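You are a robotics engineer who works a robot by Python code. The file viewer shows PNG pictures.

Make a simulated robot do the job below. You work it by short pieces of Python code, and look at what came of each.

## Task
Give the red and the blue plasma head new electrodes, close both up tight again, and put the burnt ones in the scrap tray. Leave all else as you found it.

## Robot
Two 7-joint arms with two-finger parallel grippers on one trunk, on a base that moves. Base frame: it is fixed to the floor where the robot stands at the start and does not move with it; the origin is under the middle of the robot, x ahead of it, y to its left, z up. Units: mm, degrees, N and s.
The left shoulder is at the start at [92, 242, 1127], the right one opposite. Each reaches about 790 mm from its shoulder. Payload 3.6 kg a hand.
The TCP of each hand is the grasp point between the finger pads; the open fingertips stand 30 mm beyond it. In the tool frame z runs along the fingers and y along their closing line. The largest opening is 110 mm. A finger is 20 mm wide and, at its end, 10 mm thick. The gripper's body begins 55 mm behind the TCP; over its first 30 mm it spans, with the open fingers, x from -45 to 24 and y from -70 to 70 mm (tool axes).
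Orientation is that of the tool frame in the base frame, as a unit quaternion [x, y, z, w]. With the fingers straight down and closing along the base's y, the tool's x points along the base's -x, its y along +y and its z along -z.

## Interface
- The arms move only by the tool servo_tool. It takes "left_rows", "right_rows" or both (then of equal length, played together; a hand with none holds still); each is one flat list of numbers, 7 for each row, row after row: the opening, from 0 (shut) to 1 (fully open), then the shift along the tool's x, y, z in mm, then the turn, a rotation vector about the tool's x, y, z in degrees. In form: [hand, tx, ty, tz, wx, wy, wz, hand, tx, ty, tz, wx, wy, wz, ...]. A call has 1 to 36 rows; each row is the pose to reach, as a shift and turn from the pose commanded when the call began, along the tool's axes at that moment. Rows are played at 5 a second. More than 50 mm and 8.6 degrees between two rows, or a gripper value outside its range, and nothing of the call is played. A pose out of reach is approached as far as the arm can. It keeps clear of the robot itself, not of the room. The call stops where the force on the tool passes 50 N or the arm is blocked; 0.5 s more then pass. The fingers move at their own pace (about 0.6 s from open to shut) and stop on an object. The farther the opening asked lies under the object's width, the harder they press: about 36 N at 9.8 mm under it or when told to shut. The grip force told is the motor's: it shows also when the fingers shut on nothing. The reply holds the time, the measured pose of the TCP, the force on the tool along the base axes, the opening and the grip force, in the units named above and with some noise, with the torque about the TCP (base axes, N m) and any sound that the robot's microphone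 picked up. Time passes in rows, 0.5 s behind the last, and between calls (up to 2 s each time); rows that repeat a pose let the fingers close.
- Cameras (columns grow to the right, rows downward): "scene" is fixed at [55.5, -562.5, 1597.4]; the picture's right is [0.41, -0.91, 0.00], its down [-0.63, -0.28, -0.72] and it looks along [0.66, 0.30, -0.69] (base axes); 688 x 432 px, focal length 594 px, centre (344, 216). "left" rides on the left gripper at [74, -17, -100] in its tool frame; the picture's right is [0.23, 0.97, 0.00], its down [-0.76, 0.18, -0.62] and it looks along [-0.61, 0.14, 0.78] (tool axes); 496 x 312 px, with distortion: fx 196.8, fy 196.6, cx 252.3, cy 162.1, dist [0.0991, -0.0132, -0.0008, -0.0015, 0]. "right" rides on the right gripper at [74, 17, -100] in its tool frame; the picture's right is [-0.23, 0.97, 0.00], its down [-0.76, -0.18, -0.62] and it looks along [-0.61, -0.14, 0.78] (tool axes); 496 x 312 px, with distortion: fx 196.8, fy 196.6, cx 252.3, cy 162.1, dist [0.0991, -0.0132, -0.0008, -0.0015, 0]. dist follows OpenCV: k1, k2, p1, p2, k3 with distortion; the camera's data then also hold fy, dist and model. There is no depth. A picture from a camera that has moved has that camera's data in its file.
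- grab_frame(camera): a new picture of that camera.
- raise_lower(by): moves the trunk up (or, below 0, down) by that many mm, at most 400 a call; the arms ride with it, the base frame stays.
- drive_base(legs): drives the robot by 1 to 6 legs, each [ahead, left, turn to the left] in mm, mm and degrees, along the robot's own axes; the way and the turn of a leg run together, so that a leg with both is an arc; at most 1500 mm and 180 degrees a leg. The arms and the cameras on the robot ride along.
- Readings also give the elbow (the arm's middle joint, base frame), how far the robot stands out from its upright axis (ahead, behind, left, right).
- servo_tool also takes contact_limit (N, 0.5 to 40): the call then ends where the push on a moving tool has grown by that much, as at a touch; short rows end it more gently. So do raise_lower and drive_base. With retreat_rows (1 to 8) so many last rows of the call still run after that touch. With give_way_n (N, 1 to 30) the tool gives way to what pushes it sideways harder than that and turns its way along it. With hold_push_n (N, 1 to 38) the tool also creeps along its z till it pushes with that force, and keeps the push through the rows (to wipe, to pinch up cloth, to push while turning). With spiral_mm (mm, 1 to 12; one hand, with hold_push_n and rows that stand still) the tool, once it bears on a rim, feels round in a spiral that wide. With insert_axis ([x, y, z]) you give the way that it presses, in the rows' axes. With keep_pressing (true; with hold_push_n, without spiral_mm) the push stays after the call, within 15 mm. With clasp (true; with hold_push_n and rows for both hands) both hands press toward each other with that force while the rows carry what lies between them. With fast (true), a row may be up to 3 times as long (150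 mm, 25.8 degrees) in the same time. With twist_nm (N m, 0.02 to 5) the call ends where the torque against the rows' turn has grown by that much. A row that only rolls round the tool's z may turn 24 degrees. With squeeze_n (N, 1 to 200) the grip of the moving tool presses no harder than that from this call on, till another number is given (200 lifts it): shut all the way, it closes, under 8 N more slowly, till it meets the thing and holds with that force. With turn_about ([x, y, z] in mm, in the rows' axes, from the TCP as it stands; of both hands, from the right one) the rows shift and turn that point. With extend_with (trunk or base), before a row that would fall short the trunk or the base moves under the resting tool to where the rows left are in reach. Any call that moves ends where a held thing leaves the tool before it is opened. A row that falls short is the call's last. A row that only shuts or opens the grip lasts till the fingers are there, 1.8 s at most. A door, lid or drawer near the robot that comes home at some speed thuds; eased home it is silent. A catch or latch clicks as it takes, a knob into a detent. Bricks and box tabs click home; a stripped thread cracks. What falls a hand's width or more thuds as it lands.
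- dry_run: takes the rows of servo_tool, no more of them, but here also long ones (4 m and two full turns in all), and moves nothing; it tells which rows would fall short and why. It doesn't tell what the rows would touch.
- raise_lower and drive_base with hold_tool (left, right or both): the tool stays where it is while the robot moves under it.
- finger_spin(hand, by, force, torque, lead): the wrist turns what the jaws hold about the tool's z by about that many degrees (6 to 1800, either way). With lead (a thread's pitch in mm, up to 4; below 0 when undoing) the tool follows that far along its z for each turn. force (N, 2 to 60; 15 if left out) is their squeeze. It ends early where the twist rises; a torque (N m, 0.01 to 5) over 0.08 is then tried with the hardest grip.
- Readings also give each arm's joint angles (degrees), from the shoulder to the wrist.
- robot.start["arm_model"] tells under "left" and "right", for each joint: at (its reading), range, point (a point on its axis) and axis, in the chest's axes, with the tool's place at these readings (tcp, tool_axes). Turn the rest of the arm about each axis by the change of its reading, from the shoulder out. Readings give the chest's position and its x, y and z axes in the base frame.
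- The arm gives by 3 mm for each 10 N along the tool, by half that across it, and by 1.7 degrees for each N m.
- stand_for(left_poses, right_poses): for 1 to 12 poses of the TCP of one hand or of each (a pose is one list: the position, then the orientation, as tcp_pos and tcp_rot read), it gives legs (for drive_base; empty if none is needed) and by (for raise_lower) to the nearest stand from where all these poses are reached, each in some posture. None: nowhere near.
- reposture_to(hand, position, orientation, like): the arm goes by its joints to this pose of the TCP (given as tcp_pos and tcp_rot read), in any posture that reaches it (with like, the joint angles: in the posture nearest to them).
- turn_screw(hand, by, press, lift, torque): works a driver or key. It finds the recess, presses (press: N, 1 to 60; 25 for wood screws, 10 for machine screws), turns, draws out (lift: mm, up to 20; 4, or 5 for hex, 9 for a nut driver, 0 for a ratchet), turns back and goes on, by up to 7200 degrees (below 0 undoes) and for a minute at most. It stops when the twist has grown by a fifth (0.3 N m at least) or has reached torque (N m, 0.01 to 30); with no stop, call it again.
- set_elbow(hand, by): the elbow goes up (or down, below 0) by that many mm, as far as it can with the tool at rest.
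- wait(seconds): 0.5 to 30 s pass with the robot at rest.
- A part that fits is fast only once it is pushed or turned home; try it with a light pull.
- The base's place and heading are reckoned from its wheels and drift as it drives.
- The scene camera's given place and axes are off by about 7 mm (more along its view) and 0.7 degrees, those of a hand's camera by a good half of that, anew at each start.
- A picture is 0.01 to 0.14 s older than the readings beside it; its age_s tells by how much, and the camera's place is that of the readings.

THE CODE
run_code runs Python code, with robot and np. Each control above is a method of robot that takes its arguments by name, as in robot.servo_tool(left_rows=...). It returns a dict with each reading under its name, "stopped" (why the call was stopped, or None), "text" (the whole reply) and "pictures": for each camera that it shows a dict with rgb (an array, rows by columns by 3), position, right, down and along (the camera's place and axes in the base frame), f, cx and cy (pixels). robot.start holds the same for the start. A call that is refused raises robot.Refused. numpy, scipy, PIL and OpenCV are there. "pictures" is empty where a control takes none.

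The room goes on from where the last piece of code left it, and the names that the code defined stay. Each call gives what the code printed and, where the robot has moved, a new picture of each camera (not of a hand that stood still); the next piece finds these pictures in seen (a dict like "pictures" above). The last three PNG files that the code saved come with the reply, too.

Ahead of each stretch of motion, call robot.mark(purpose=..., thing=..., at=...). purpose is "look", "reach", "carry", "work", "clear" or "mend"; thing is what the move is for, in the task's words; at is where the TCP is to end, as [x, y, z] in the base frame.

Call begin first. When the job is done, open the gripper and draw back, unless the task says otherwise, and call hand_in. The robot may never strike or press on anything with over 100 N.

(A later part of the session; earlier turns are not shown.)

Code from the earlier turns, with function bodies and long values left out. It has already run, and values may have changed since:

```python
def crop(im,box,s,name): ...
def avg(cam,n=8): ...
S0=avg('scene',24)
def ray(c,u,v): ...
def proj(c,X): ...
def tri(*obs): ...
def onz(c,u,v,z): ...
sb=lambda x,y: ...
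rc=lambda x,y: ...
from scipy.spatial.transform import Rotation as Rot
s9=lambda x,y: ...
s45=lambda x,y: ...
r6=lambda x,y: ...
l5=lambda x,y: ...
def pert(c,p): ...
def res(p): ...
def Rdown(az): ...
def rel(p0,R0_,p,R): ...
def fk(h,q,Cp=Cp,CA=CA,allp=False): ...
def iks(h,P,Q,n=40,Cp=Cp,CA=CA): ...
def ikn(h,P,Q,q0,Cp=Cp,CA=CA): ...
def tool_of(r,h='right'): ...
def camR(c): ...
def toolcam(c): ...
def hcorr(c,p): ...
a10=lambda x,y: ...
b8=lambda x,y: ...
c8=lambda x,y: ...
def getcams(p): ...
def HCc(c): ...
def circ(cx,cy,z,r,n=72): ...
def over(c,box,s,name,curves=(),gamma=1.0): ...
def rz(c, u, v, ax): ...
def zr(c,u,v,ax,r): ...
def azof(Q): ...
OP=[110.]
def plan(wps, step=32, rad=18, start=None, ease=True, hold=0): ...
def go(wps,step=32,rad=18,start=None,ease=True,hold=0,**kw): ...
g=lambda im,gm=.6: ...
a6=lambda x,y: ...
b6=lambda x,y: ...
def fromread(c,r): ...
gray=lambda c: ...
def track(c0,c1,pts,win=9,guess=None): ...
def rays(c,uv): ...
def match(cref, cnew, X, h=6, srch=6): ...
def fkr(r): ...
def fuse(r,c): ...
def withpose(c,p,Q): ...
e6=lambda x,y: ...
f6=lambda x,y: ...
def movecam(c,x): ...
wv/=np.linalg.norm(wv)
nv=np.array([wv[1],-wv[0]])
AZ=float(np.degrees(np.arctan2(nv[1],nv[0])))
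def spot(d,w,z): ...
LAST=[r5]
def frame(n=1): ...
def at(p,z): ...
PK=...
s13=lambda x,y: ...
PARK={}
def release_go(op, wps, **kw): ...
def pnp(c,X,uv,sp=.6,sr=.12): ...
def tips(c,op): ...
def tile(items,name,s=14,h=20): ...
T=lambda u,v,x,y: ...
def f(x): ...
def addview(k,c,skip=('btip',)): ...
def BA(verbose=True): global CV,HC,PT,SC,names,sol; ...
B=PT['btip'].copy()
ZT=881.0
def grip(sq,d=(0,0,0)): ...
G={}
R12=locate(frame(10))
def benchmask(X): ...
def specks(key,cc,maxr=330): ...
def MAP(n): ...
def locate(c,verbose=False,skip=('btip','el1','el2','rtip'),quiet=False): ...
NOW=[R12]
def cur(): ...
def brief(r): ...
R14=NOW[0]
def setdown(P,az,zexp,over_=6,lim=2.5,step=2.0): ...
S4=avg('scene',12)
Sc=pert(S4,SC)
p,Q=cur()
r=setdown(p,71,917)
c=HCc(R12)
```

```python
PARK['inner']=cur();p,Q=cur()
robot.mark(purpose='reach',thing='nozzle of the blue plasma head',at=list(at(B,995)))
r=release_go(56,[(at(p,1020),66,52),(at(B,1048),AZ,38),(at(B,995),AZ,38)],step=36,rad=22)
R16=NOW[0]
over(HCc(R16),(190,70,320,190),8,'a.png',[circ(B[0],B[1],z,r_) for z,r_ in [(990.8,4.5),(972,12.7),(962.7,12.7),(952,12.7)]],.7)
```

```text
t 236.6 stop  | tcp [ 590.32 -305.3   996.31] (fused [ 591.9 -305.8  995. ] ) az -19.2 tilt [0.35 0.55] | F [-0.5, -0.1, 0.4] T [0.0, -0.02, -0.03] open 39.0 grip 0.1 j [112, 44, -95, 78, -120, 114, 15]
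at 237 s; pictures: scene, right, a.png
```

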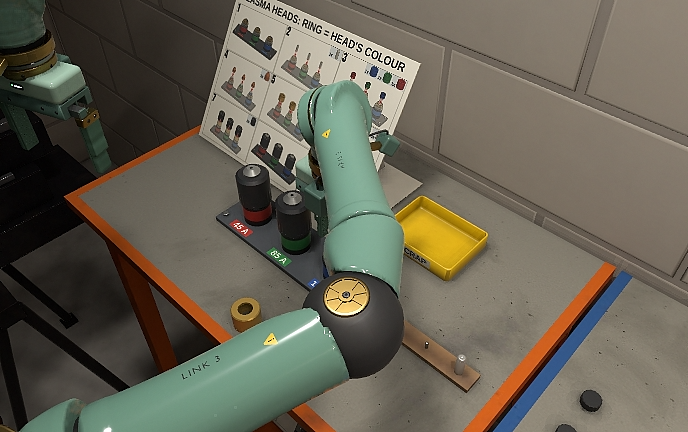

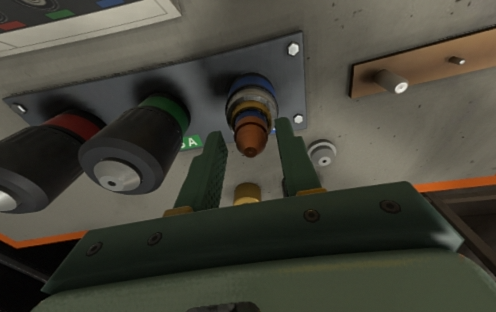

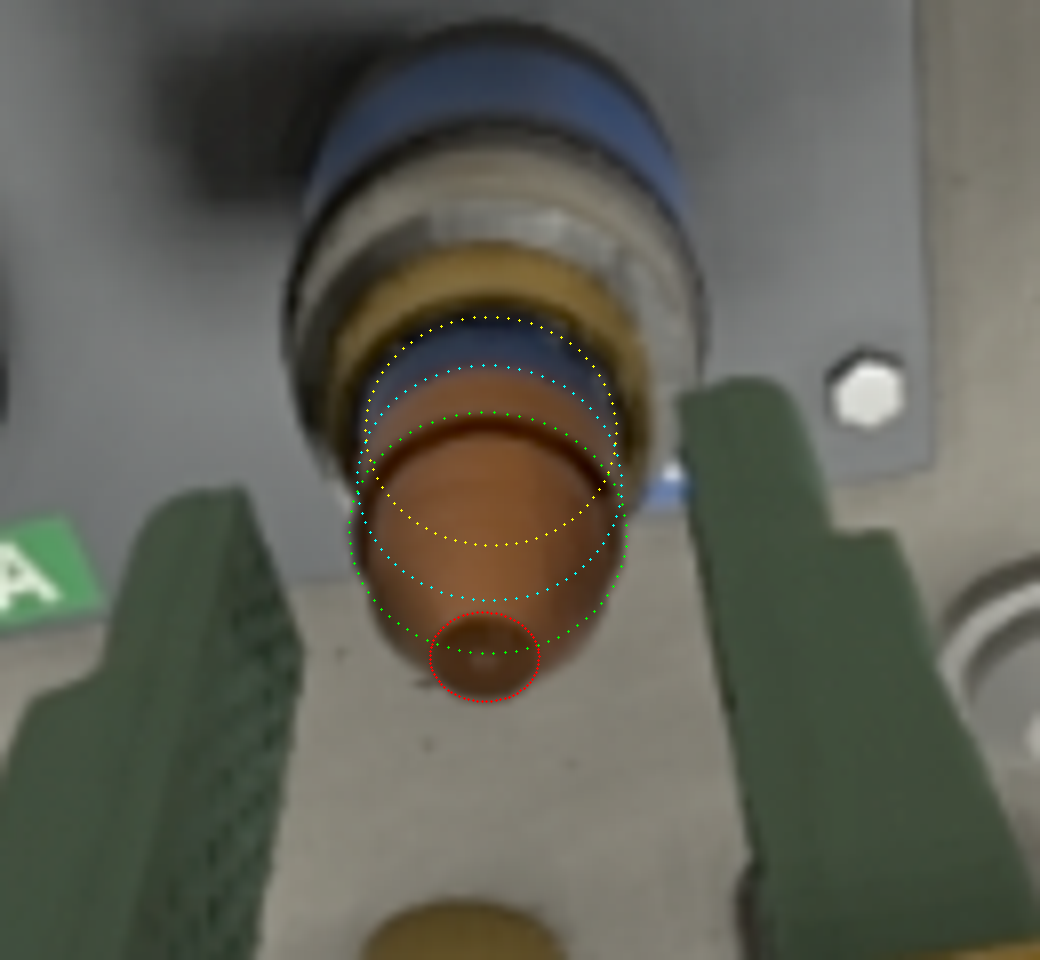

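```python
CMD=[None,1.0]   # estimate of the commanded pose, and its variance (in units of one reading)
def cmd_update(contact=False,reset=False):
    p,Q=cur()
    if reset or CMD[0] is None: CMD[0]=(p,Q);CMD[1]=1.;return
    pc,Qc=CMD[0]
    if contact: CMD[0]=(np.r_[pc[:2],p[2]],Qc);return
    v=CMD[1]+.05;K=v/(v+1);CMD[1]=v*(1-K)
    dr=Rot.from_matrix(Q@Qc.T).as_rotvec()
    print('   vs cmd',p-pc,np.degrees(dr))
    CMD[0]=(pc+K*(p-pc),Rot.from_rotvec(K*dr).as_matrix()@Qc)
def play(rows,**kw):
    r=robot.servo_tool(right_rows=[float(x) for x in rows],**kw);brief(r)
    pc,Qc=CMD[0];l=np.array(rows[-6:],float)
    CMD[0]=(pc+Qc@l[:3],Qc@Rot.from_rotvec(np.radians(l[3:])).as_matrix())
    F=np.linalg.norm(r['right_contact_force'])
    cmd_update(contact=bool(r['stopped']) or 'hold_push_n' in kw or F>3.2)
    return r
def go(wps,step=32,rad=18,ease=True,hold=0,fine=False,pre=None,**kw):
    if pre is not None: OP[0]=pre
    rows=([pre/110,0,0,0,0,0,0] if pre is not None else [])+plan(wps,step,rad,cur() if fine else CMD[0],ease,hold)
    OP[0]=wps[-1][2];return play(rows,**kw)
def grip(sq,P,az=None):
    p,Q=cur();az=azof(Q) if az is None else az
    l=rel(p,Q,P,Rdown(az));OP[0]=0
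    return play([OP_LAST()]+l+[0]+l if np.linalg.norm(l[:3])>2.5 else [0]+l+[0]+l,squeeze_n=sq)
def OP_LAST(): return float(np.clip((LAST[0]['right_opening']-.4)/110,0,1))
def setdown(zexp,over_=6,lim=2.5,step=2.0):
    p,Q=CMD[0];n=int(np.ceil((cur()[0][2]-zexp+over_)/step));rows=[]
    for i in range(n): rows+=[0]+list(Q.T@np.array([0,0,-(i+1)*step]))+[0,0,0]
    return play(rows,contact_limit=lim)
cmd_update(reset=True)
robot.mark(purpose='carry',thing='nozzle of the blue plasma head',at=list(at(PK['nozzle'],913)))
r=grip(12,at(B,995),AZ);G['nozzle']=NOW[0]
```

```text
t 238.1 stop  | tcp [ 593.13 -306.79  994.86] (fused [ 594.9 -307.3  994.9] ) az -19.5 tilt [-0.2  -0.02] | F [-0.1, -0.3, 0.5] T [-0.02, -0.01, 0.02] open 25.0 grip 10.7 j [112, 44, -96, 76, -121, 114, 14]
   vs cmd [ 1.14  0.14 -0.14] [-0.02  0.2   0.02]
at 238 s; pictures: scene, right
```

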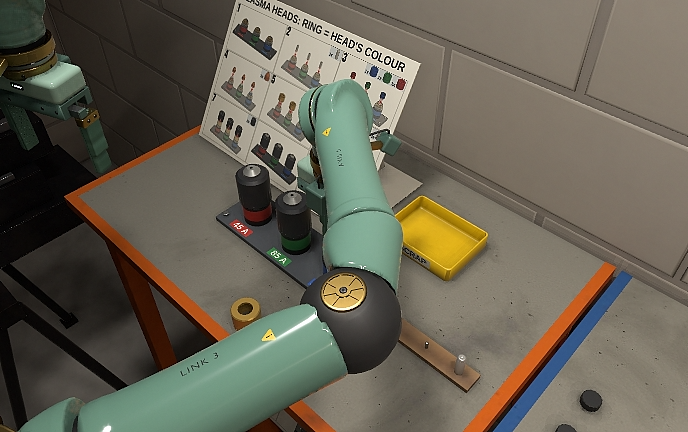

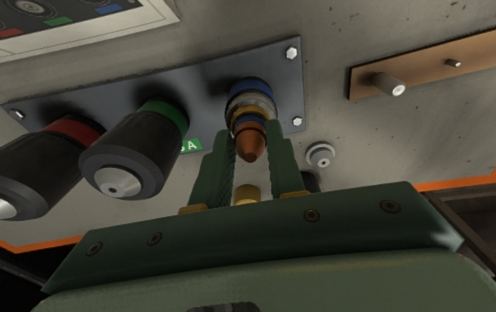

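```python
p,Q=CMD[0]
r=go([(at(p,1045),AZ,0),(at(PK['nozzle'],1032),AZ,0),(at(PK['nozzle'],922),AZ,0)],rad=14,step=32)
R17=NOW[0];p,Q=cur()
over(HCc(R17),(190,70,320,190),7,'a.png',[circ(p[0]-1.1,p[1],p[2]-994.9+z,r_) for z,r_ in [(990.8,4.5),(972,12.7),(962.7,12.7)]],.7)
```

```text
t 240.5 stop  | tcp [ 502.54 -282.67  922.57] (fused [ 504.  -283.1  921.7] ) az -19.5 tilt [-0.19 -0.03] | F [0.5, 0.6, -0.6] T [0.01, 0.0, 0.01] open 25.0 grip 9.5 j [102, 56, -93, 105, -124, 106, 36]
   vs cmd [1.3  0.56 0.57] [-0.03  0.19  0.02]
at 240 s; pictures: scene, right, a.png
```

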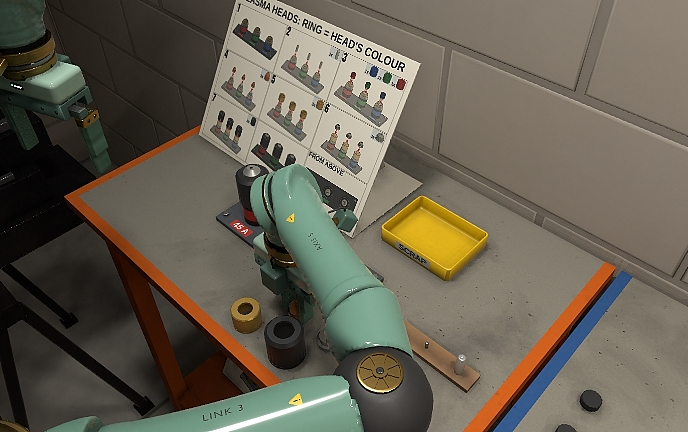

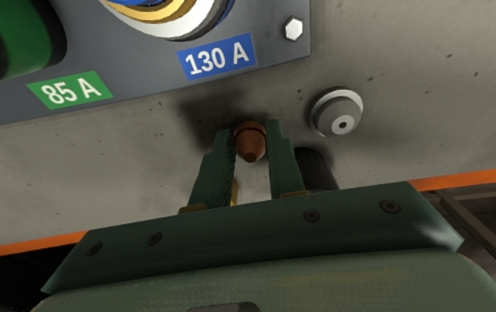

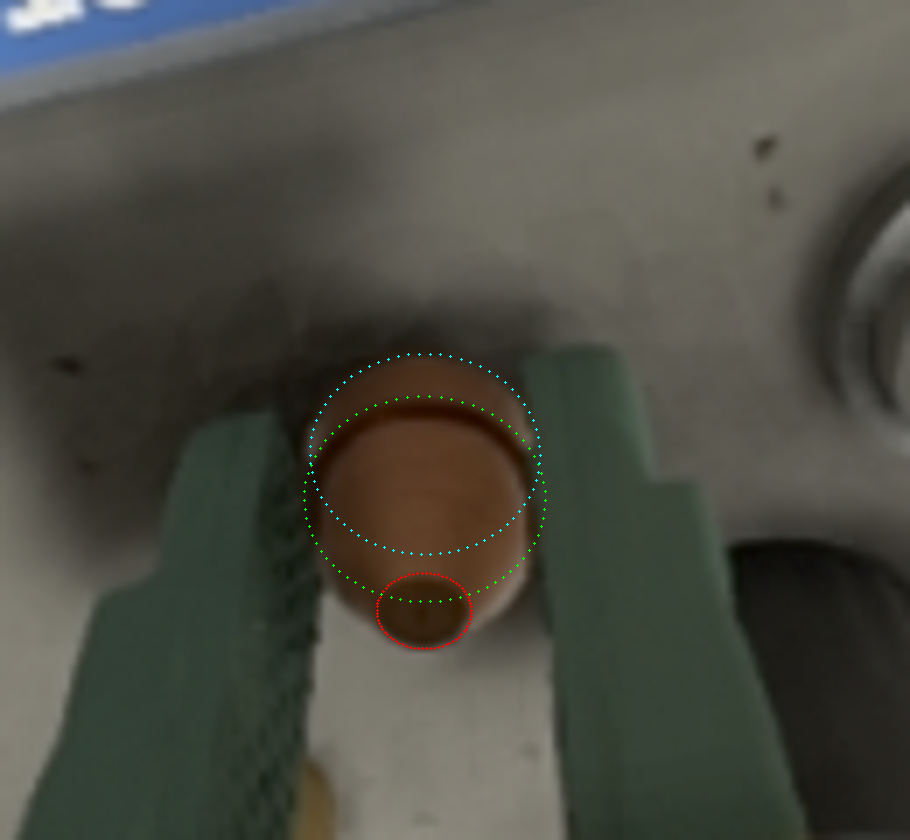

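```python
r=setdown(913.2,5)
PARK['nozzle']=cur();specks('m18',NOW[0]);p,Q=CMD[0]
if r['stopped']:
    robot.mark(purpose='reach',thing='ring of the blue plasma head',at=list(at(B,985)))
    r=go([(at(p,1025),AZ,38),(at(B,1042),AZ,38),(at(B,985),AZ,38)],pre=38,step=36,rad=22)
    R19=NOW[0]
    over(HCc(R19),(190,70,320,190),8,'a.png',[circ(B[0],B[1],z,r_) for z,r_ in [(962.7,12.7),(952,12.7)]],.7)
```

```text
t 242.4 stop stopped in row 7 (right hand): the force on the tool changed | tcp [ 501.74 -283.72  913.12] (fused [ 503.3 -283.7  912.3] ) az -19.5 tilt [-0.11  0.02] | F [0.2, 0.6, -1.2] T [0.01, 0.03, 0.01] open 25.0 grip 10.1 j [101, 56, -94, 105, -124, 104, 36]
new specks 6 all 68
t 245.0 stop  | tcp [ 591.19 -306.73  985.37] (fused [ 593.3 -307.5  984.7] ) az -19.4 tilt [ 0.04 -0.23] | F [-0.5, 0.0, 0.3] T [0.01, 0.01, 0.01] open 38.1 grip 0.0 j [110, 44, -95, 78, -122, 113, 15]
   vs cmd [-0.79  0.2   0.37] [-0.23 -0.04  0.06]
at 245 s; pictures: scene, right, a.png
```

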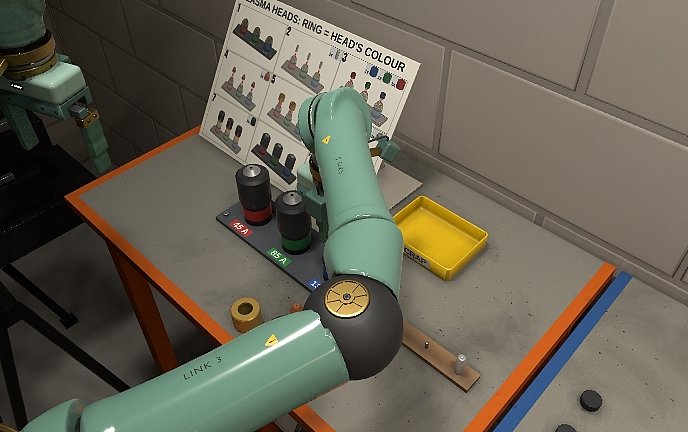

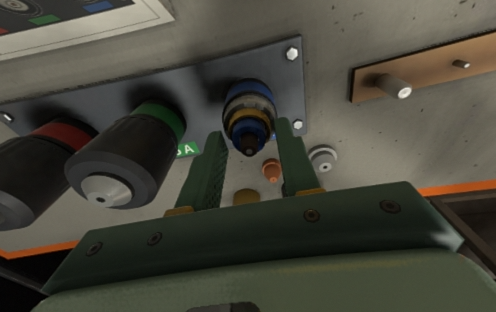

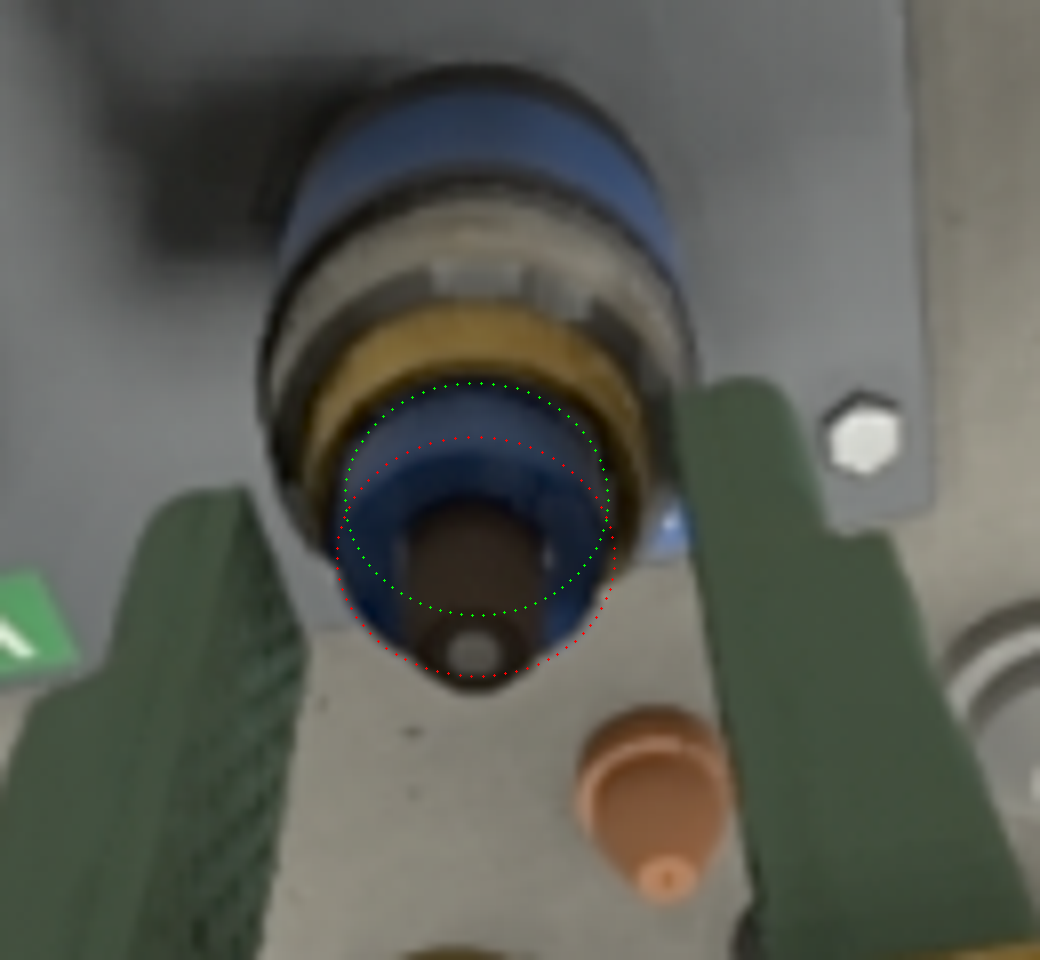

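```python
R19=locate(frame(24));c=HCc(R19)
q8=lambda x,y:(190+x/8-.5,70+y/8-.5)
print('tip',rz(c,*q8(473,652),B))
for x,y in[(405,600),(543,600),(336,530),(612,530),(303,470),(648,470)]:print(rz(c,*q8(x,y),B))
for x,y,r_ in[(476,500,6.3),(476,450,12.5),(476,385,12.5),(476,362,15),(476,362,16.8),(476,302,16.8),(476,260,22.3)]:print(r_,zr(c,*q8(x,y),B,r_)[0])
over(c,(215,95,285,165),15,'a.png',[],.55)
L3=avg('left',16);crop(g(L3['rgb'],.7),(0,50,100,140),11,'b.png')
```

```text
located 27 of 27 tcp [ 591.19 -306.74  985.39] az -19.5 tilt [ 0.05 -0.23] shift [-2.14  0.74  0.72] rms 0.11
tip (0.16, 976.8)
(6.23, 969.7)
(5.96, 969.3)
(13.03, 960.9)
(12.68, 959.8)
(16.93, 952.6)
(16.78, 951.2)
6.3 962.1
12.5 964.6
12.5 952.0
15 952.6
16.8 956.5
16.8 943.5
22.3 947.4
at 245 s; pictures: a.png, b.png
```

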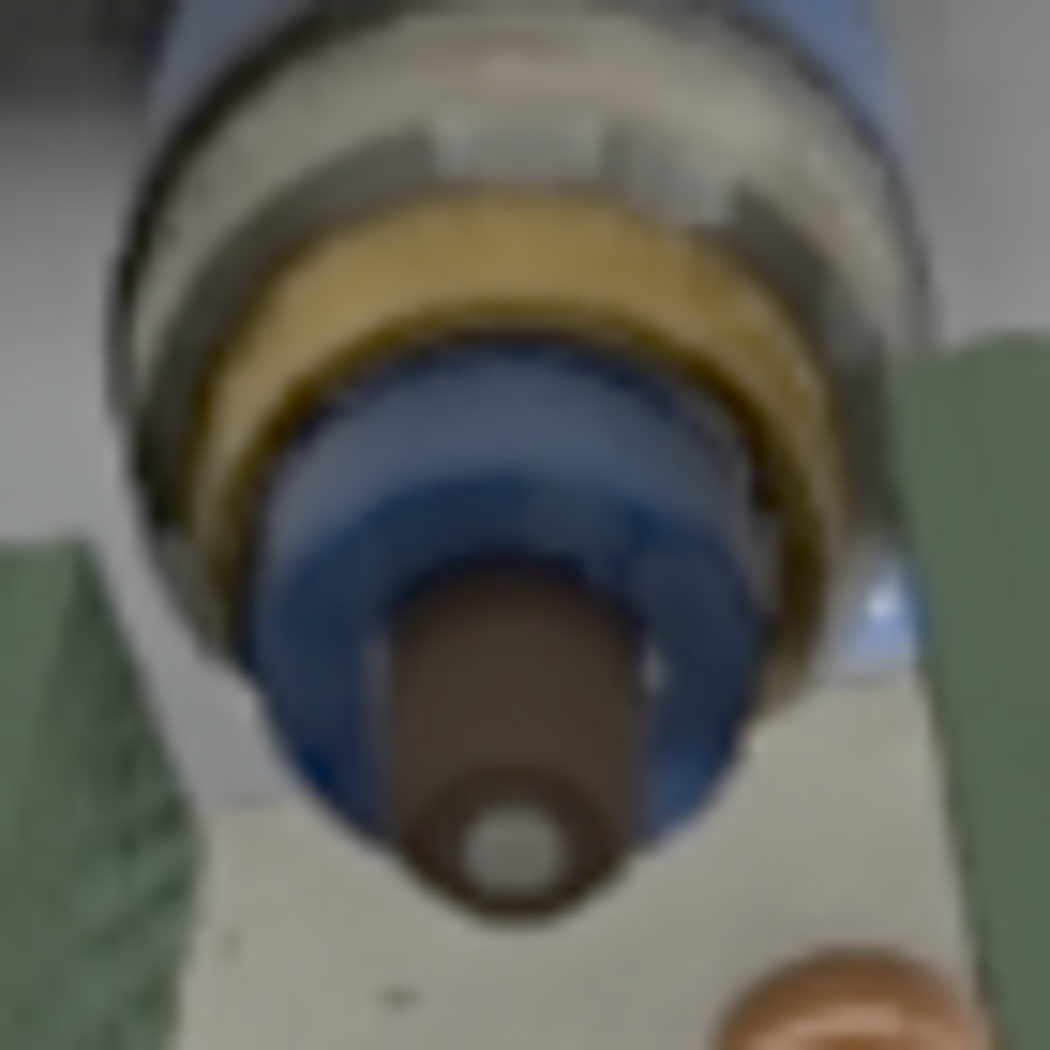

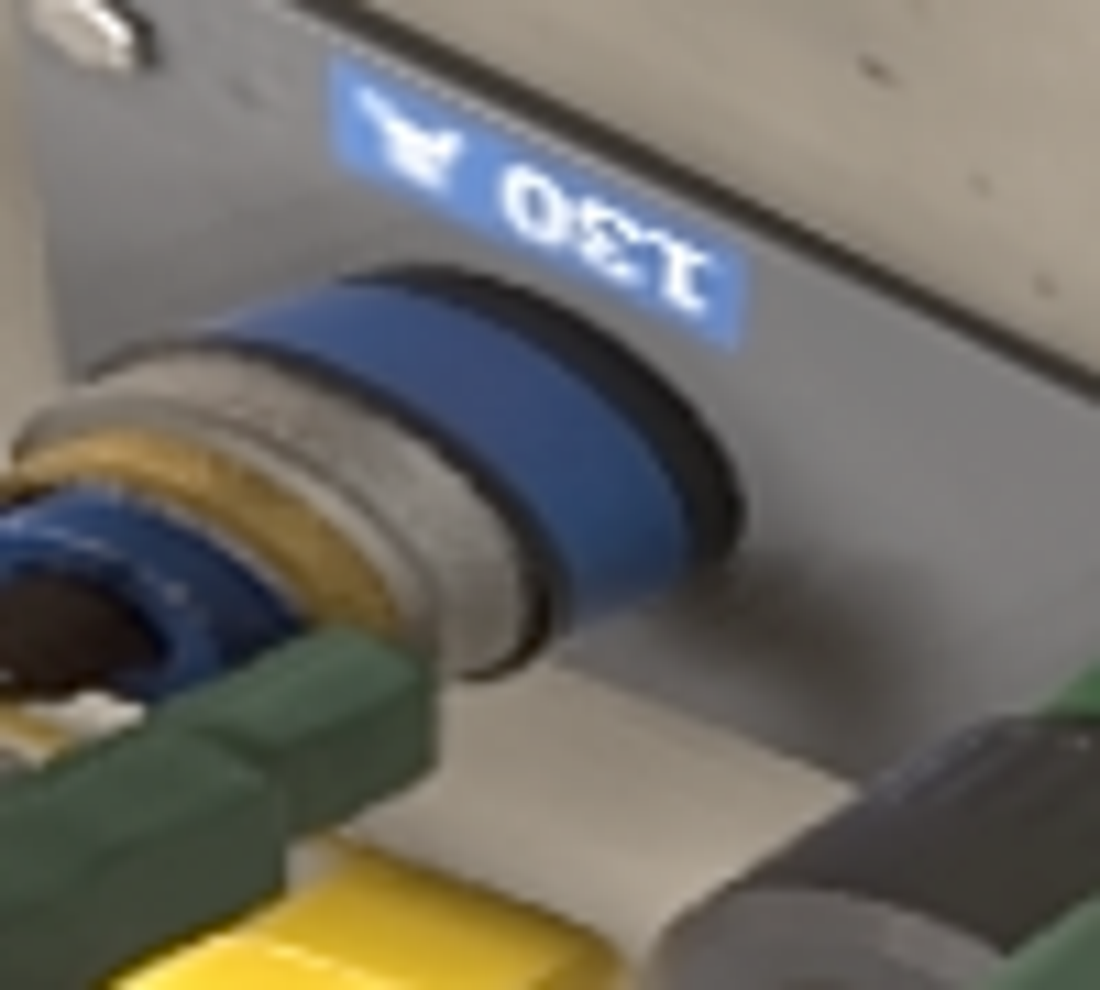

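```python
robot.mark(purpose='reach',thing='burnt electrode of the blue plasma head',at=list(at(B,995)))
p,Q=cur();l=rel(p,Q,at(B,995.0)+[-.2,0,0],Rdown(AZ));h=[x*.7 for x in l]
r=play([34/110]+h+[28/110]+l+[0]+l+[0]+l,squeeze_n=20);OP[0]=0
G['el']=NOW[0]
```

```text
t 247.1 stop  | tcp [ 592.11 -306.94  994.18] (fused [ 594.3 -307.6  993.8] ) az -19.4 tilt [-0.18 -0.08] | F [0.16, -0.08, 0.55] T [0.0, 0.03, 0.03] open 11.9 grip 20.0 j [112, 44, -95, 77, -121, 114, 14]
   vs cmd [-0.25  0.15 -0.56] [-0.25  0.16  0.14]
at 247 s; pictures: scene, right
```

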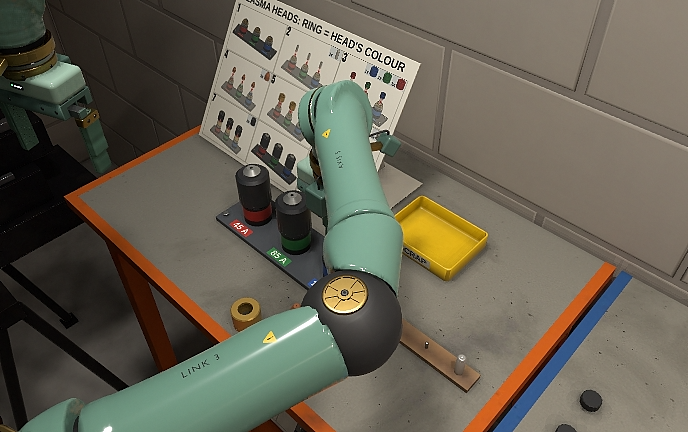

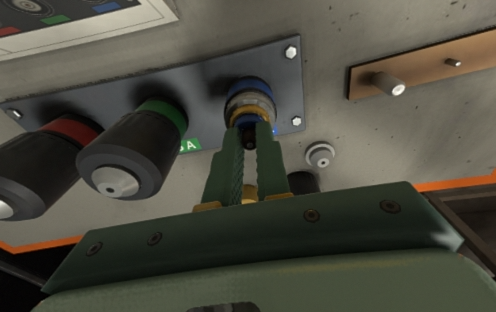

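```python
def vert(dz,step,op=0,**kw):
    p,Q=CMD[0];n=int(np.ceil(abs(dz)/step));rows=[]
    for i in range(n): rows+=[op/110]+list(Q.T@np.array([0,0,dz*(i+1)/n]))+[0,0,0]
    return play(rows,**kw)
robot.mark(purpose='work',thing='burnt electrode of the blue plasma head',at=list(at(B,1024)))
r=vert(30,3,contact_limit=4)
over(HCc(NOW[0]),(205,60,295,165),10,'a.png',[circ(B[0],B[1],963,12.7)],.55)
```

```text
t 249.5 stop  | tcp [ 592.55 -306.7  1024.4 ] (fused [ 594.3 -307.3 1024.1] ) az -19.4 tilt [-0.17 -0.11] | F [0.1, -0.2, -0.8] T [0.0, 0.0, 0.01] open 11.9 grip 19.8 j [116, 43, -96, 75, -121, 118, 12]
   vs cmd [ 0.26  0.35 -0.19] [-0.22  0.11  0.12]
at 250 s; pictures: scene, right, a.png
```

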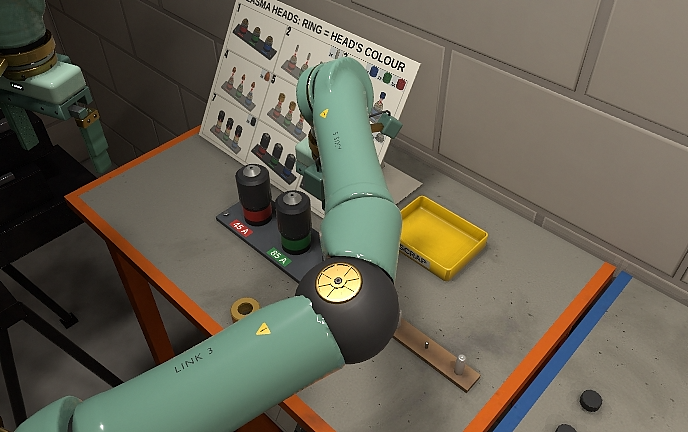

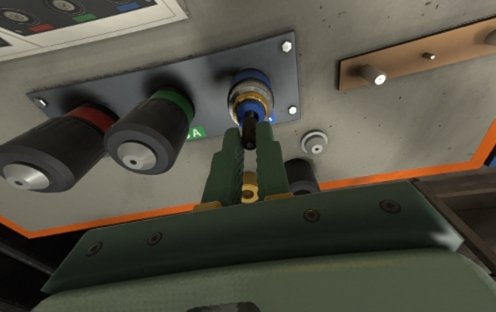

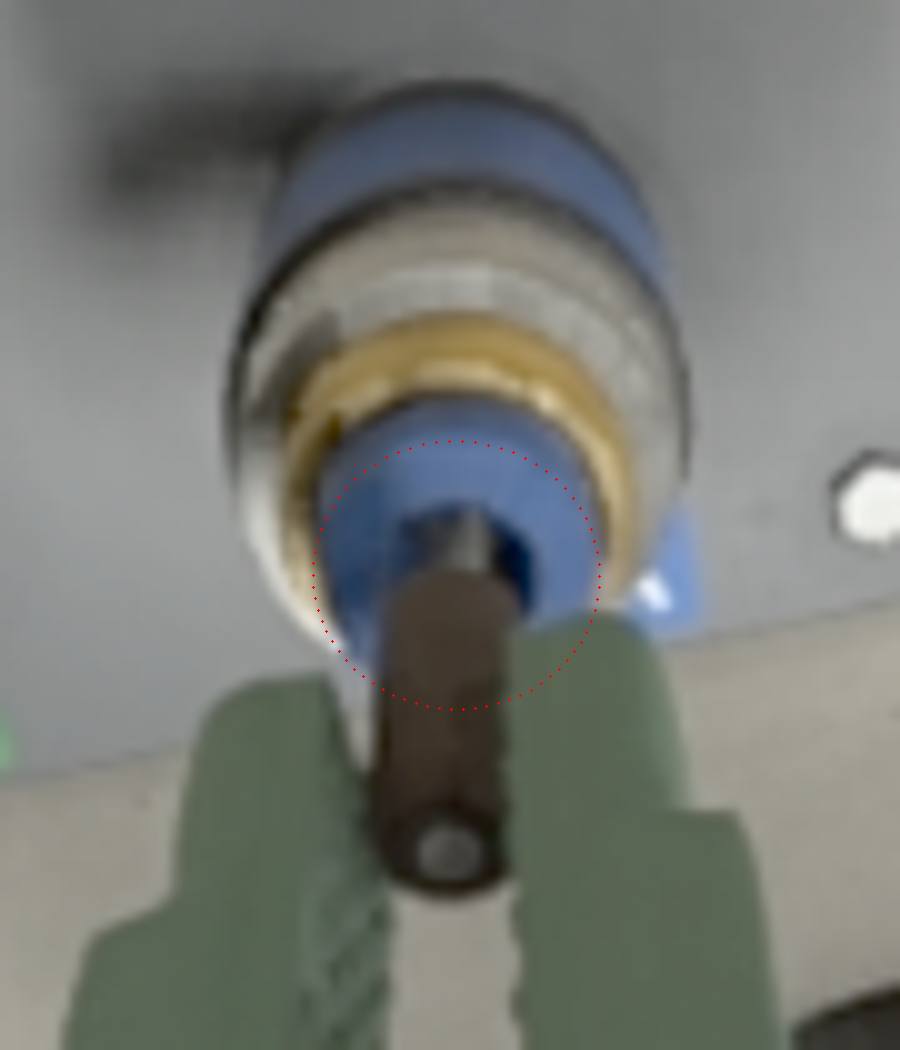

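```python
R20=locate(frame(24));c=HCc(R20)
q10=lambda x,y:(205+x/10-.5,60+y/10-.5)
print('pin',rz(c,*q10(428,545),B),rz(c,*q10(492,545),B),'bore',rz(c,*q10(535,570),B),'el bottom',zr(c,*q10(452,570),B,6))
Sc=pert(S0,SC);dw=lambda X:np.array([(X[:2]-B[:2])@nv,(X[:2]-B[:2])@wv,X[2]])
for (x,y) in [(1025,540),(730,345),(905,208),(1205,378)]: print('tray',dw(onz(Sc,*s45(x,y)[1:],913)))
for (x,y) in [(620,380),(912,152),(1000,105),(1250,250)]: print('foot/wall',dw(onz(Sc,*s45(x,y)[1:],ZT)))
print('floor corner',dw(onz(Sc,*s45(905,258)[1:],883)))
print(dw(PT['el1']),dw(PT['el2']))
p,Q=CMD[0]
print(robot.dry_run(right_rows=[0]+rel(p,Q,spot(125,-100,1020),Rdown(AZ))+[0]+rel(p,Q,spot(125,-100,934),Rdown(AZ)))['text'])
```

```text
located 30 of 32 tcp [ 592.56 -306.72 1024.4 ] az -19.4 tilt [-0.18 -0.11] shift [-1.77  0.59  0.32] rms 0.15
pin (2.63, 955.7) (3.23, 955.6) bore (7.0, 961.8) el bottom [973.2, 948.0]
tray [ 106.75 -127.13  913.  ]
tray [109.04   6.   913.  ]
tray [210.52   6.   913.  ]
tray [ 212.22 -128.17  913.  ]
foot/wall [ 92.03  44.   881.  ]
foot/wall [269.22  45.44 881.  ]
foot/wall [317.81  37.34 881.  ]
foot/wall [313.31 -87.49 881.  ]
floor corner [215.54   6.85 883.  ]
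[ -10.32 -125.31  921.59] [ -10.17 -234.97  921.67]
right hand would fall short: row 1, 2 (row 1: the arm is stretched; short by 26.0 mm and 0.0 degrees; the last pose is in reach with the trunk moved by -50.0 mm; with extend_with the robot looks for a place from which the rows are in reach)
at 250 s; pictures: scene
```

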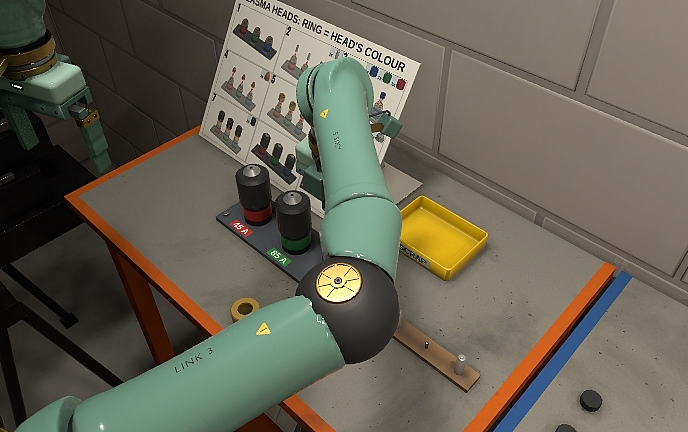

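```python
def Rl(az,lean=0): return Rdown(az)@Rot.from_euler('y',lean,degrees=True).as_matrix()
def azlean(Q):
    az=float(np.degrees(np.arctan2(Q[0,1],-Q[1,1])));z=Rdown(az).T@Q[:,2];l=float(np.degrees(np.arctan2(z[0],z[2])))
    return az,(l if abs(l)>3 else 0.)
def plan(wps,step=32,rad=18,start=None,ease=True,hold=0):
    p0,Q0=start;az0,l0=azlean(Q0)
    W=[np.r_[p0,az0,OP[0],l0]]+[np.r_[np.array(w[0],float),w[1],w[2],w[3] if len(w)>3 else 0] for w in wps]
    pts=[W[0]]
    for i in range(1,len(W)-1):
        a,b,c=W[i-1],W[i],W[i+1];la=np.linalg.norm((b-a)[:3]);lc=np.linalg.norm((c-b)[:3])
        fa=min(.45,rad/max(la,1e-6));fc=min(.45,rad/max(lc,1e-6))
        s=b+(a-b)*fa;e=b+(c-b)*fc
        for t in np.linspace(0,1,9): pts.append((1-t)**2*s+2*t*(1-t)*b+t*t*e)
    pts.append(W[-1]);pts=np.array(pts);D=np.diff(pts,axis=0)
    d=np.maximum(np.linalg.norm(D[:,:3],axis=1),np.hypot(D[:,3],D[:,5])*step/7.2)+1e-6
    s=np.r_[0,np.cumsum(d)];L=s[-1]
    if ease:
        n=1
        while True:
            w=np.minimum(1,np.minimum((np.arange(n)+1)*.45,(n-np.arange(n))*.3-.1))
            if w.sum()*step>=L: break
            n+=1
        u=np.cumsum(w)/w.sum()*L
    else:
        n=max(1,int(np.ceil(L/step)));u=np.arange(1,n+1)/n*L
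    rows=[];t0=Rot.from_matrix(Q0@Rl(az0,l0).T).as_rotvec()
    for x in list(u)+[L]*hold:
        v=np.array([np.interp(x,s,pts[:,k]) for k in range(6)])
        f=min(1,x/min(L,60)) if L>1e-3 else 1
        rows+=[float(np.clip(v[4]/110,0,1))]+rel(p0,Q0,v[:3],Rot.from_rotvec(t0*(1-f)).as_matrix()@Rl(v[3],v[5]))
    return [float(x) for x in rows]
print(azlean(CMD[0][1]))
TR=spot(152,-85,888)-51.2*Rl(AZ,20)[:,2]
p,Q=CMD[0]
wps=[(at(p,1040),AZ,0,0),(at(TR,1015)-np.r_[nv*12,0],AZ,0,18),(TR,AZ,0,20)]
print(robot.dry_run(right_rows=plan(wps,32,25,CMD[0]))['text'],TR)
```

```text
(-19.480601986975685, 0.0)
every row is in reach [ 690.38 -431.95  936.11]
at 250 s; pictures: scene
```

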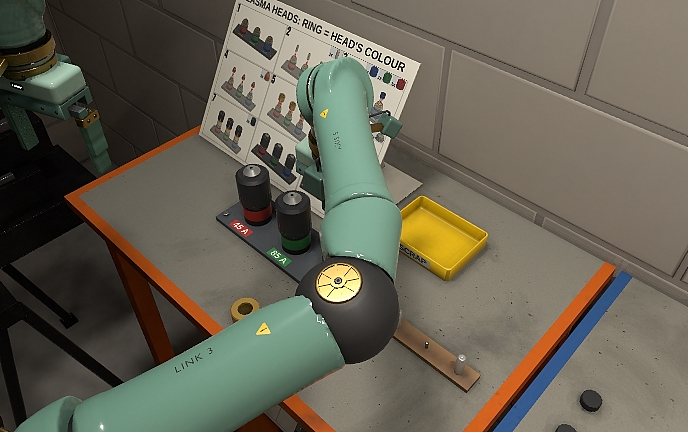

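```python
robot.mark(purpose='carry',thing='burnt electrode of the blue plasma head',at=list(TR))
r=go(wps,step=32,rad=25)
crop(g(NOW[0]['rgb'],.8),(130,20,380,220),4,'a.png')
```

```text
not located 1
t 251.8 stop  | tcp [ 692.58 -431.68  934.87] (fused [ 692.6 -431.7  934.9] ) az -19.7 tilt [18.49 -6.43] | F [0.0, 0.0, 1.4] T [-0.01, -0.03, -0.03] open 11.9 grip 20.0 j [101, 43, -90, 54, -125, 85, 7]
   vs cmd [ 2.2   0.26 -1.24] [ 0.16 -0.03 -0.13]
at 252 s; pictures: scene, right, a.png
```

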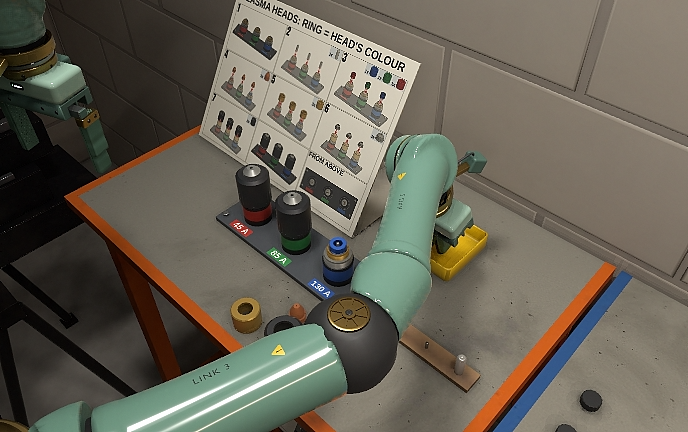

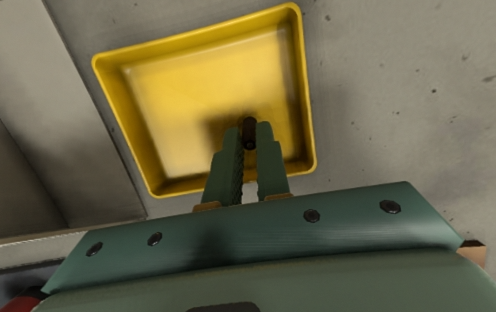

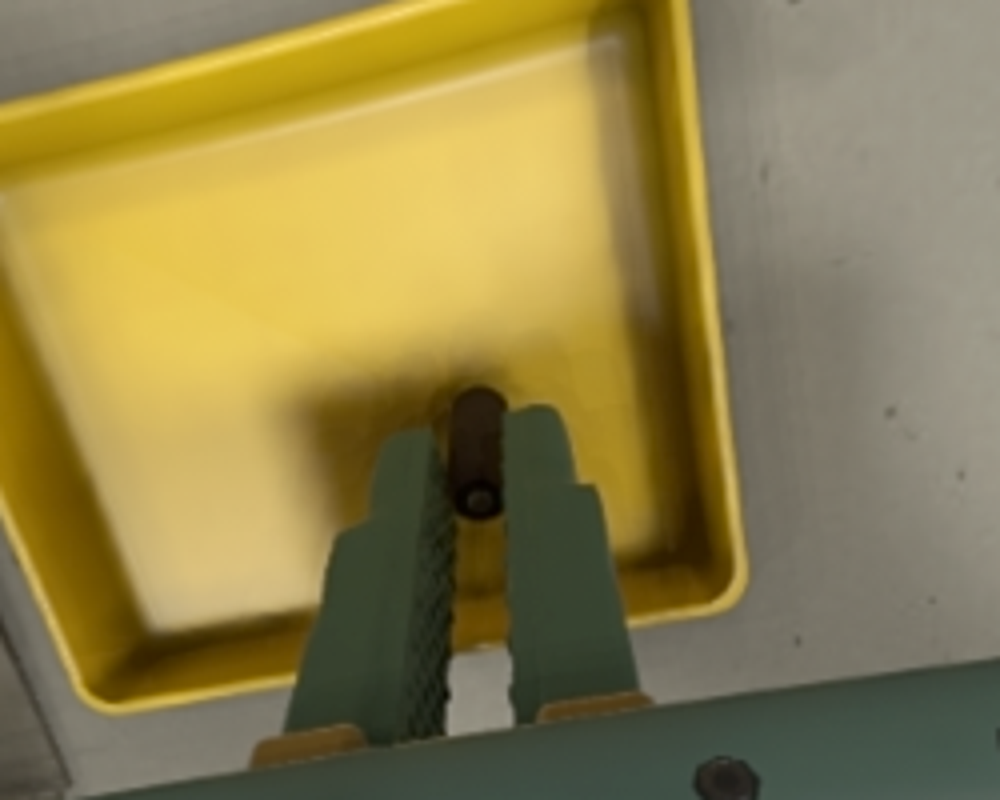

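```python
S5=avg('scene',20);Sc=pert(S5,SC)
over(Sc,(315,225,365,275),18,'b.png',[circ(B[0],B[1],z,r_,36) for z,r_ in [(963,12.7),(963,6.8),(952,16.8)]],.8)
BIAS=np.array([-2.,.6,.4]);CMD[0]=(TR.copy(),Rl(AZ,20))
def frame(n=1):
    c=avg('right',n);p,Q=fuse(LAST[0],c);return withpose(c,p+BIAS,Q)
E1=PT['el1'].copy();E2=PT['el2'].copy()
robot.mark(purpose='reach',thing='new electrode for the blue plasma head',at=list(at(E1,941.6)))
r=go([(at(TR,990)-np.r_[nv*14,0],AZ,28,19),(at(E1,995),AZ,28,0),(at(E1,941.6),AZ,28,0)],pre=26,step=34,rad=22)
R21=NOW[0]
over(HCc(R21),(200,70,300,180),9,'a.png',[circ(E1[0],E1[1],z,r_,36) for z,r_ in [(921.6,4.7),(920,6),(887.6,6)]],.7)
```

```text
t 254.4 stop  | tcp [ 540.05 -421.33  940.99] (fused [ 539.3 -421.3  939.9] ) az -19.5 tilt [ 0.24 -0.1 ] | F [1.1, 0.0, 0.0] T [-0.05, 0.01, 0.0] open 27.8 grip 0.1 j [107, 63, -96, 86, -122, 107, 8]
   vs cmd [-0.38  0.27 -0.61] [-0.1  -0.24 -0.02]
at 254 s; pictures: scene, right, b.png, a.png
```

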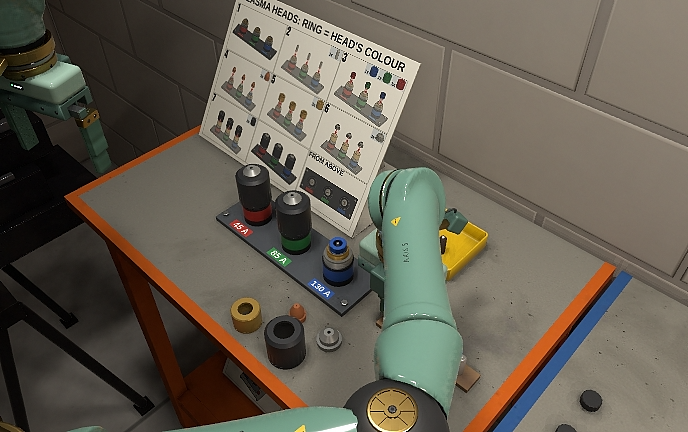

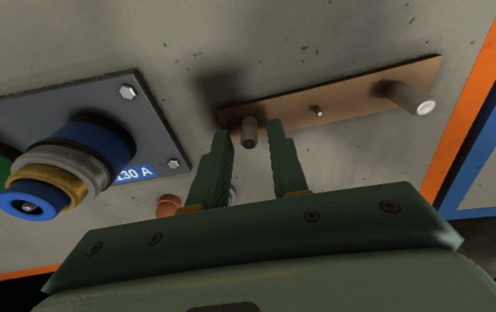

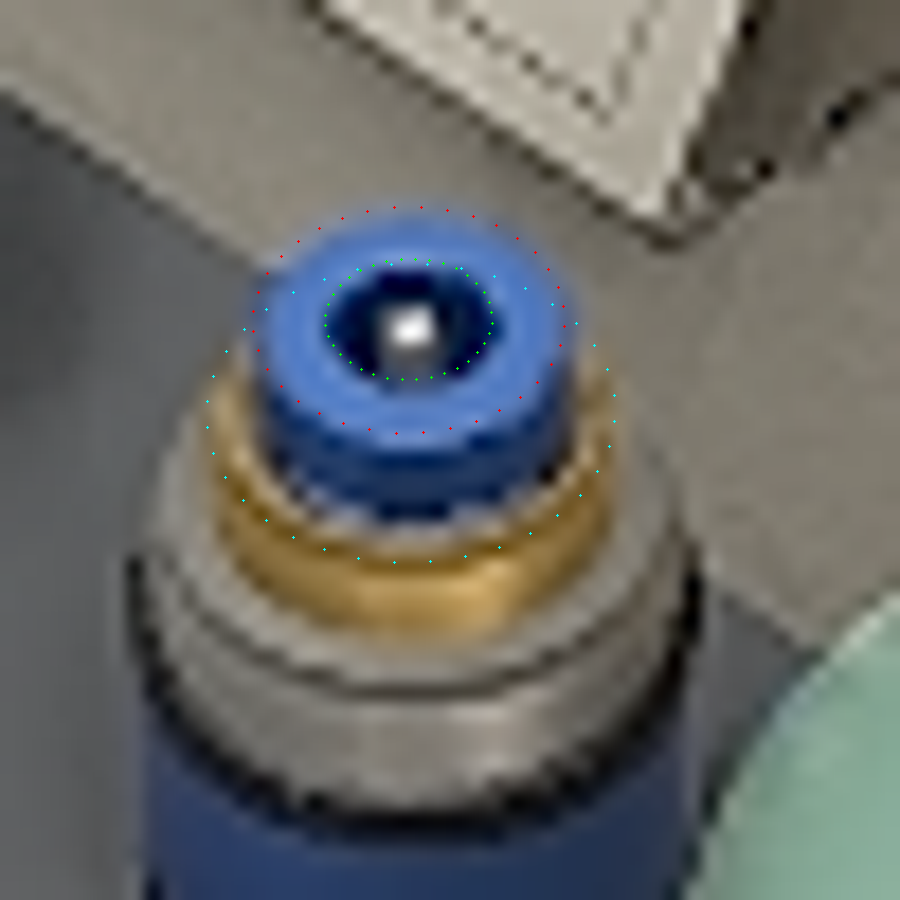

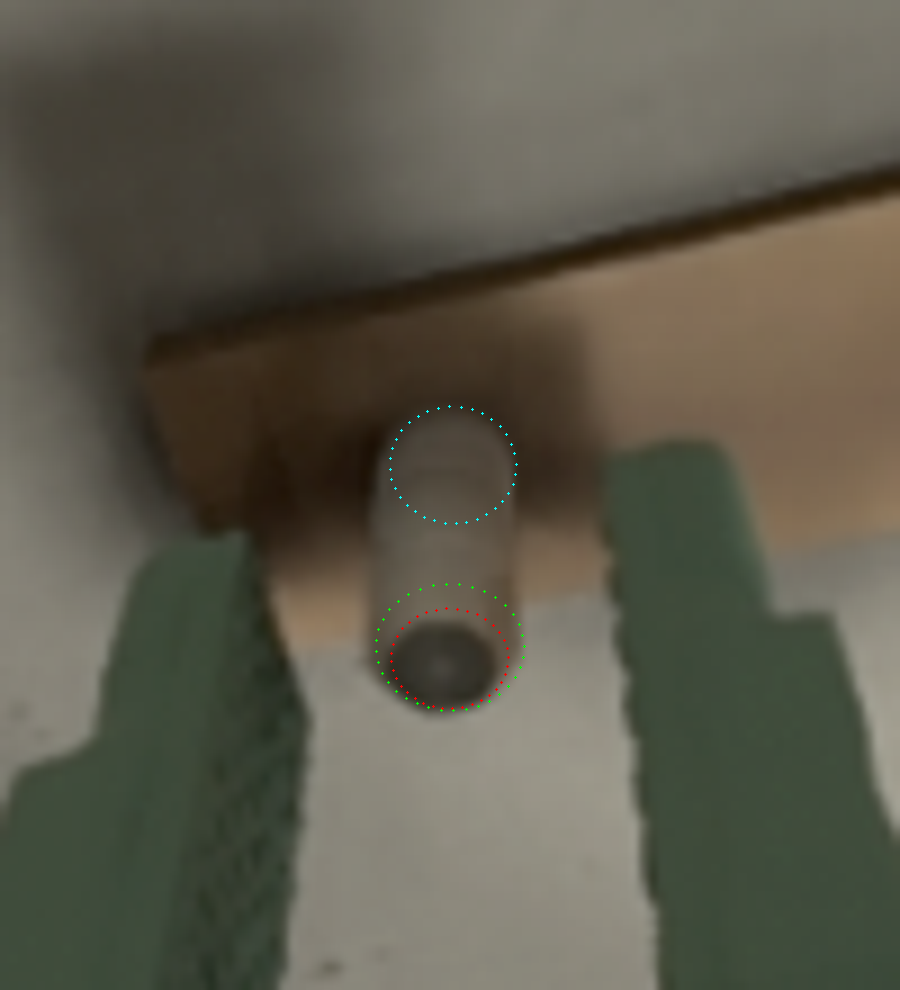

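```python
e=onz(HCc(R21),200+443/9-.5,70+666/9-.5,921.6);print(e)
robot.mark(purpose='carry',thing='new electrode for the blue plasma head',at=list(at(B,1022)))
r=grip(20,at(e,941.3),AZ);G['newel']=NOW[0]
over(HCc(NOW[0]),(215,90,285,170),11,'a.png',[circ(e[0],e[1],z,r_,36) for z,r_ in [(921.6,4.2),(887.6,6)]],.6)
```

```text
[ 540.23 -420.81  921.6 ]
t 255.3 stop  | tcp [ 541.37 -421.14  941.5 ] (fused [ 540.7 -421.9  941.3] ) az -19.6 tilt [-0.33  0.15] | F [-0.3, 0.4, 0.2] T [0.03, -0.02, 0.0] open 12.3 grip 16.1 j [107, 62, -96, 84, -122, 108, 7]
   vs cmd [ 0.84 -0.12 -0.28] [ 0.07  0.14 -0.09]
at 255 s; pictures: scene, right, a.png
```

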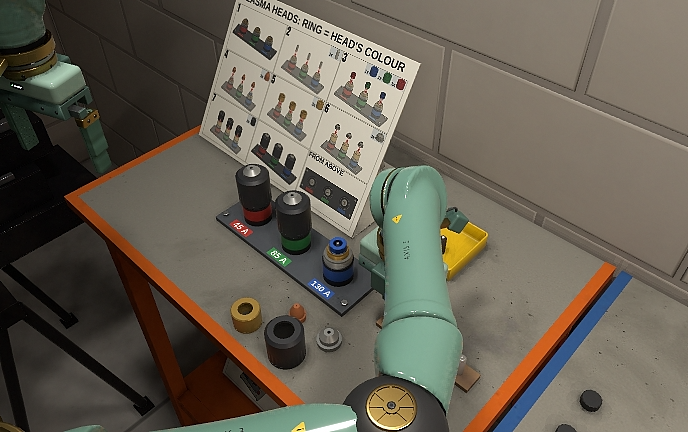

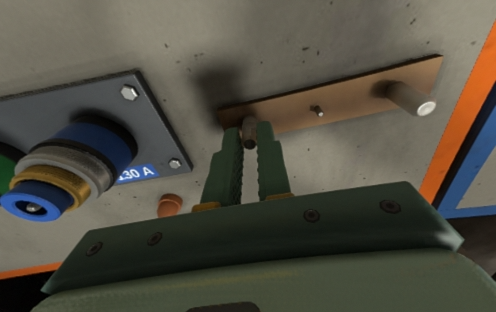

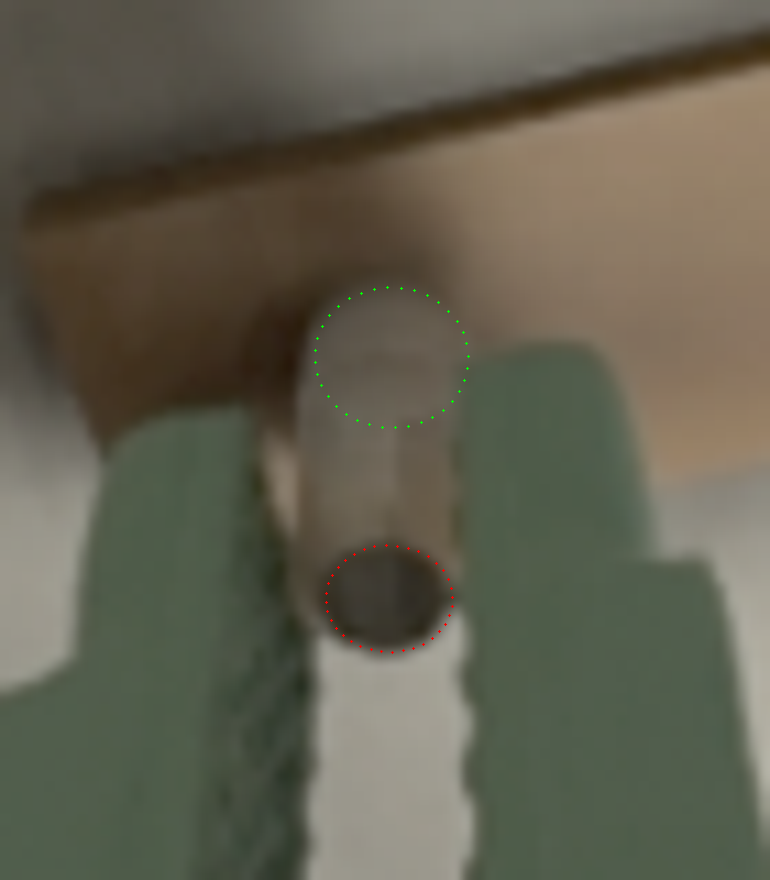

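```python
def inhand(c,X): p,Q=toolcam(c);return Q.T@(np.array(X)-p)
EB=inhand(G['newel'],at(e,887.6));ET=inhand(G['newel'],at(e,921.6));print(EB,ET)
p,Q=CMD[0];tgt=at(B,968)-Rdown(AZ)@EB
r=go([(at(p,1042),AZ,0),(at(tgt,1046),AZ,0),(tgt,AZ,0)],rad=25,step=30)
R22=locate(frame(24));p,Q=toolcam(R22);b=p+Q@EB;t=p+Q@ET;print('bottom',b,'top',t,'axis',B)
over(HCc(R22),(215,85,285,165),13,'a.png',[circ(*t,4.2,36),circ(*b,6,36),circ(B[0],B[1],962.3,7,36),circ(B[0],B[1],962.3,12.7,36)],.6)
```

```text
[-0.84  0.1  53.91] [-1.06  0.08 19.91]
t 257.7 stop  | tcp [ 593.71 -307.49 1021.38] (fused [ 593.6 -306.9 1021.6] ) az -19.6 tilt [-0.03  0.01] | F [-0.2, -0.9, -0.7] T [-0.02, -0.05, 0.01] open 12.0 grip 20.8 j [114, 43, -94, 75, -123, 119, 11]
   vs cmd [ 0.9  -0.38 -0.53] [ 0.01  0.03 -0.14]
   located 26 of 29 tcp [ 593.72 -307.54 1021.39] az -19.6 tilt [-0.04  0.03] shift [ 0.13 -0.63 -0.19] rms 0.13
bottom [ 592.85 -307.32  967.49] top [ 592.68 -307.25 1001.49] axis [ 591.99 -306.92  998.92]
at 258 s; pictures: scene, right, a.png
```

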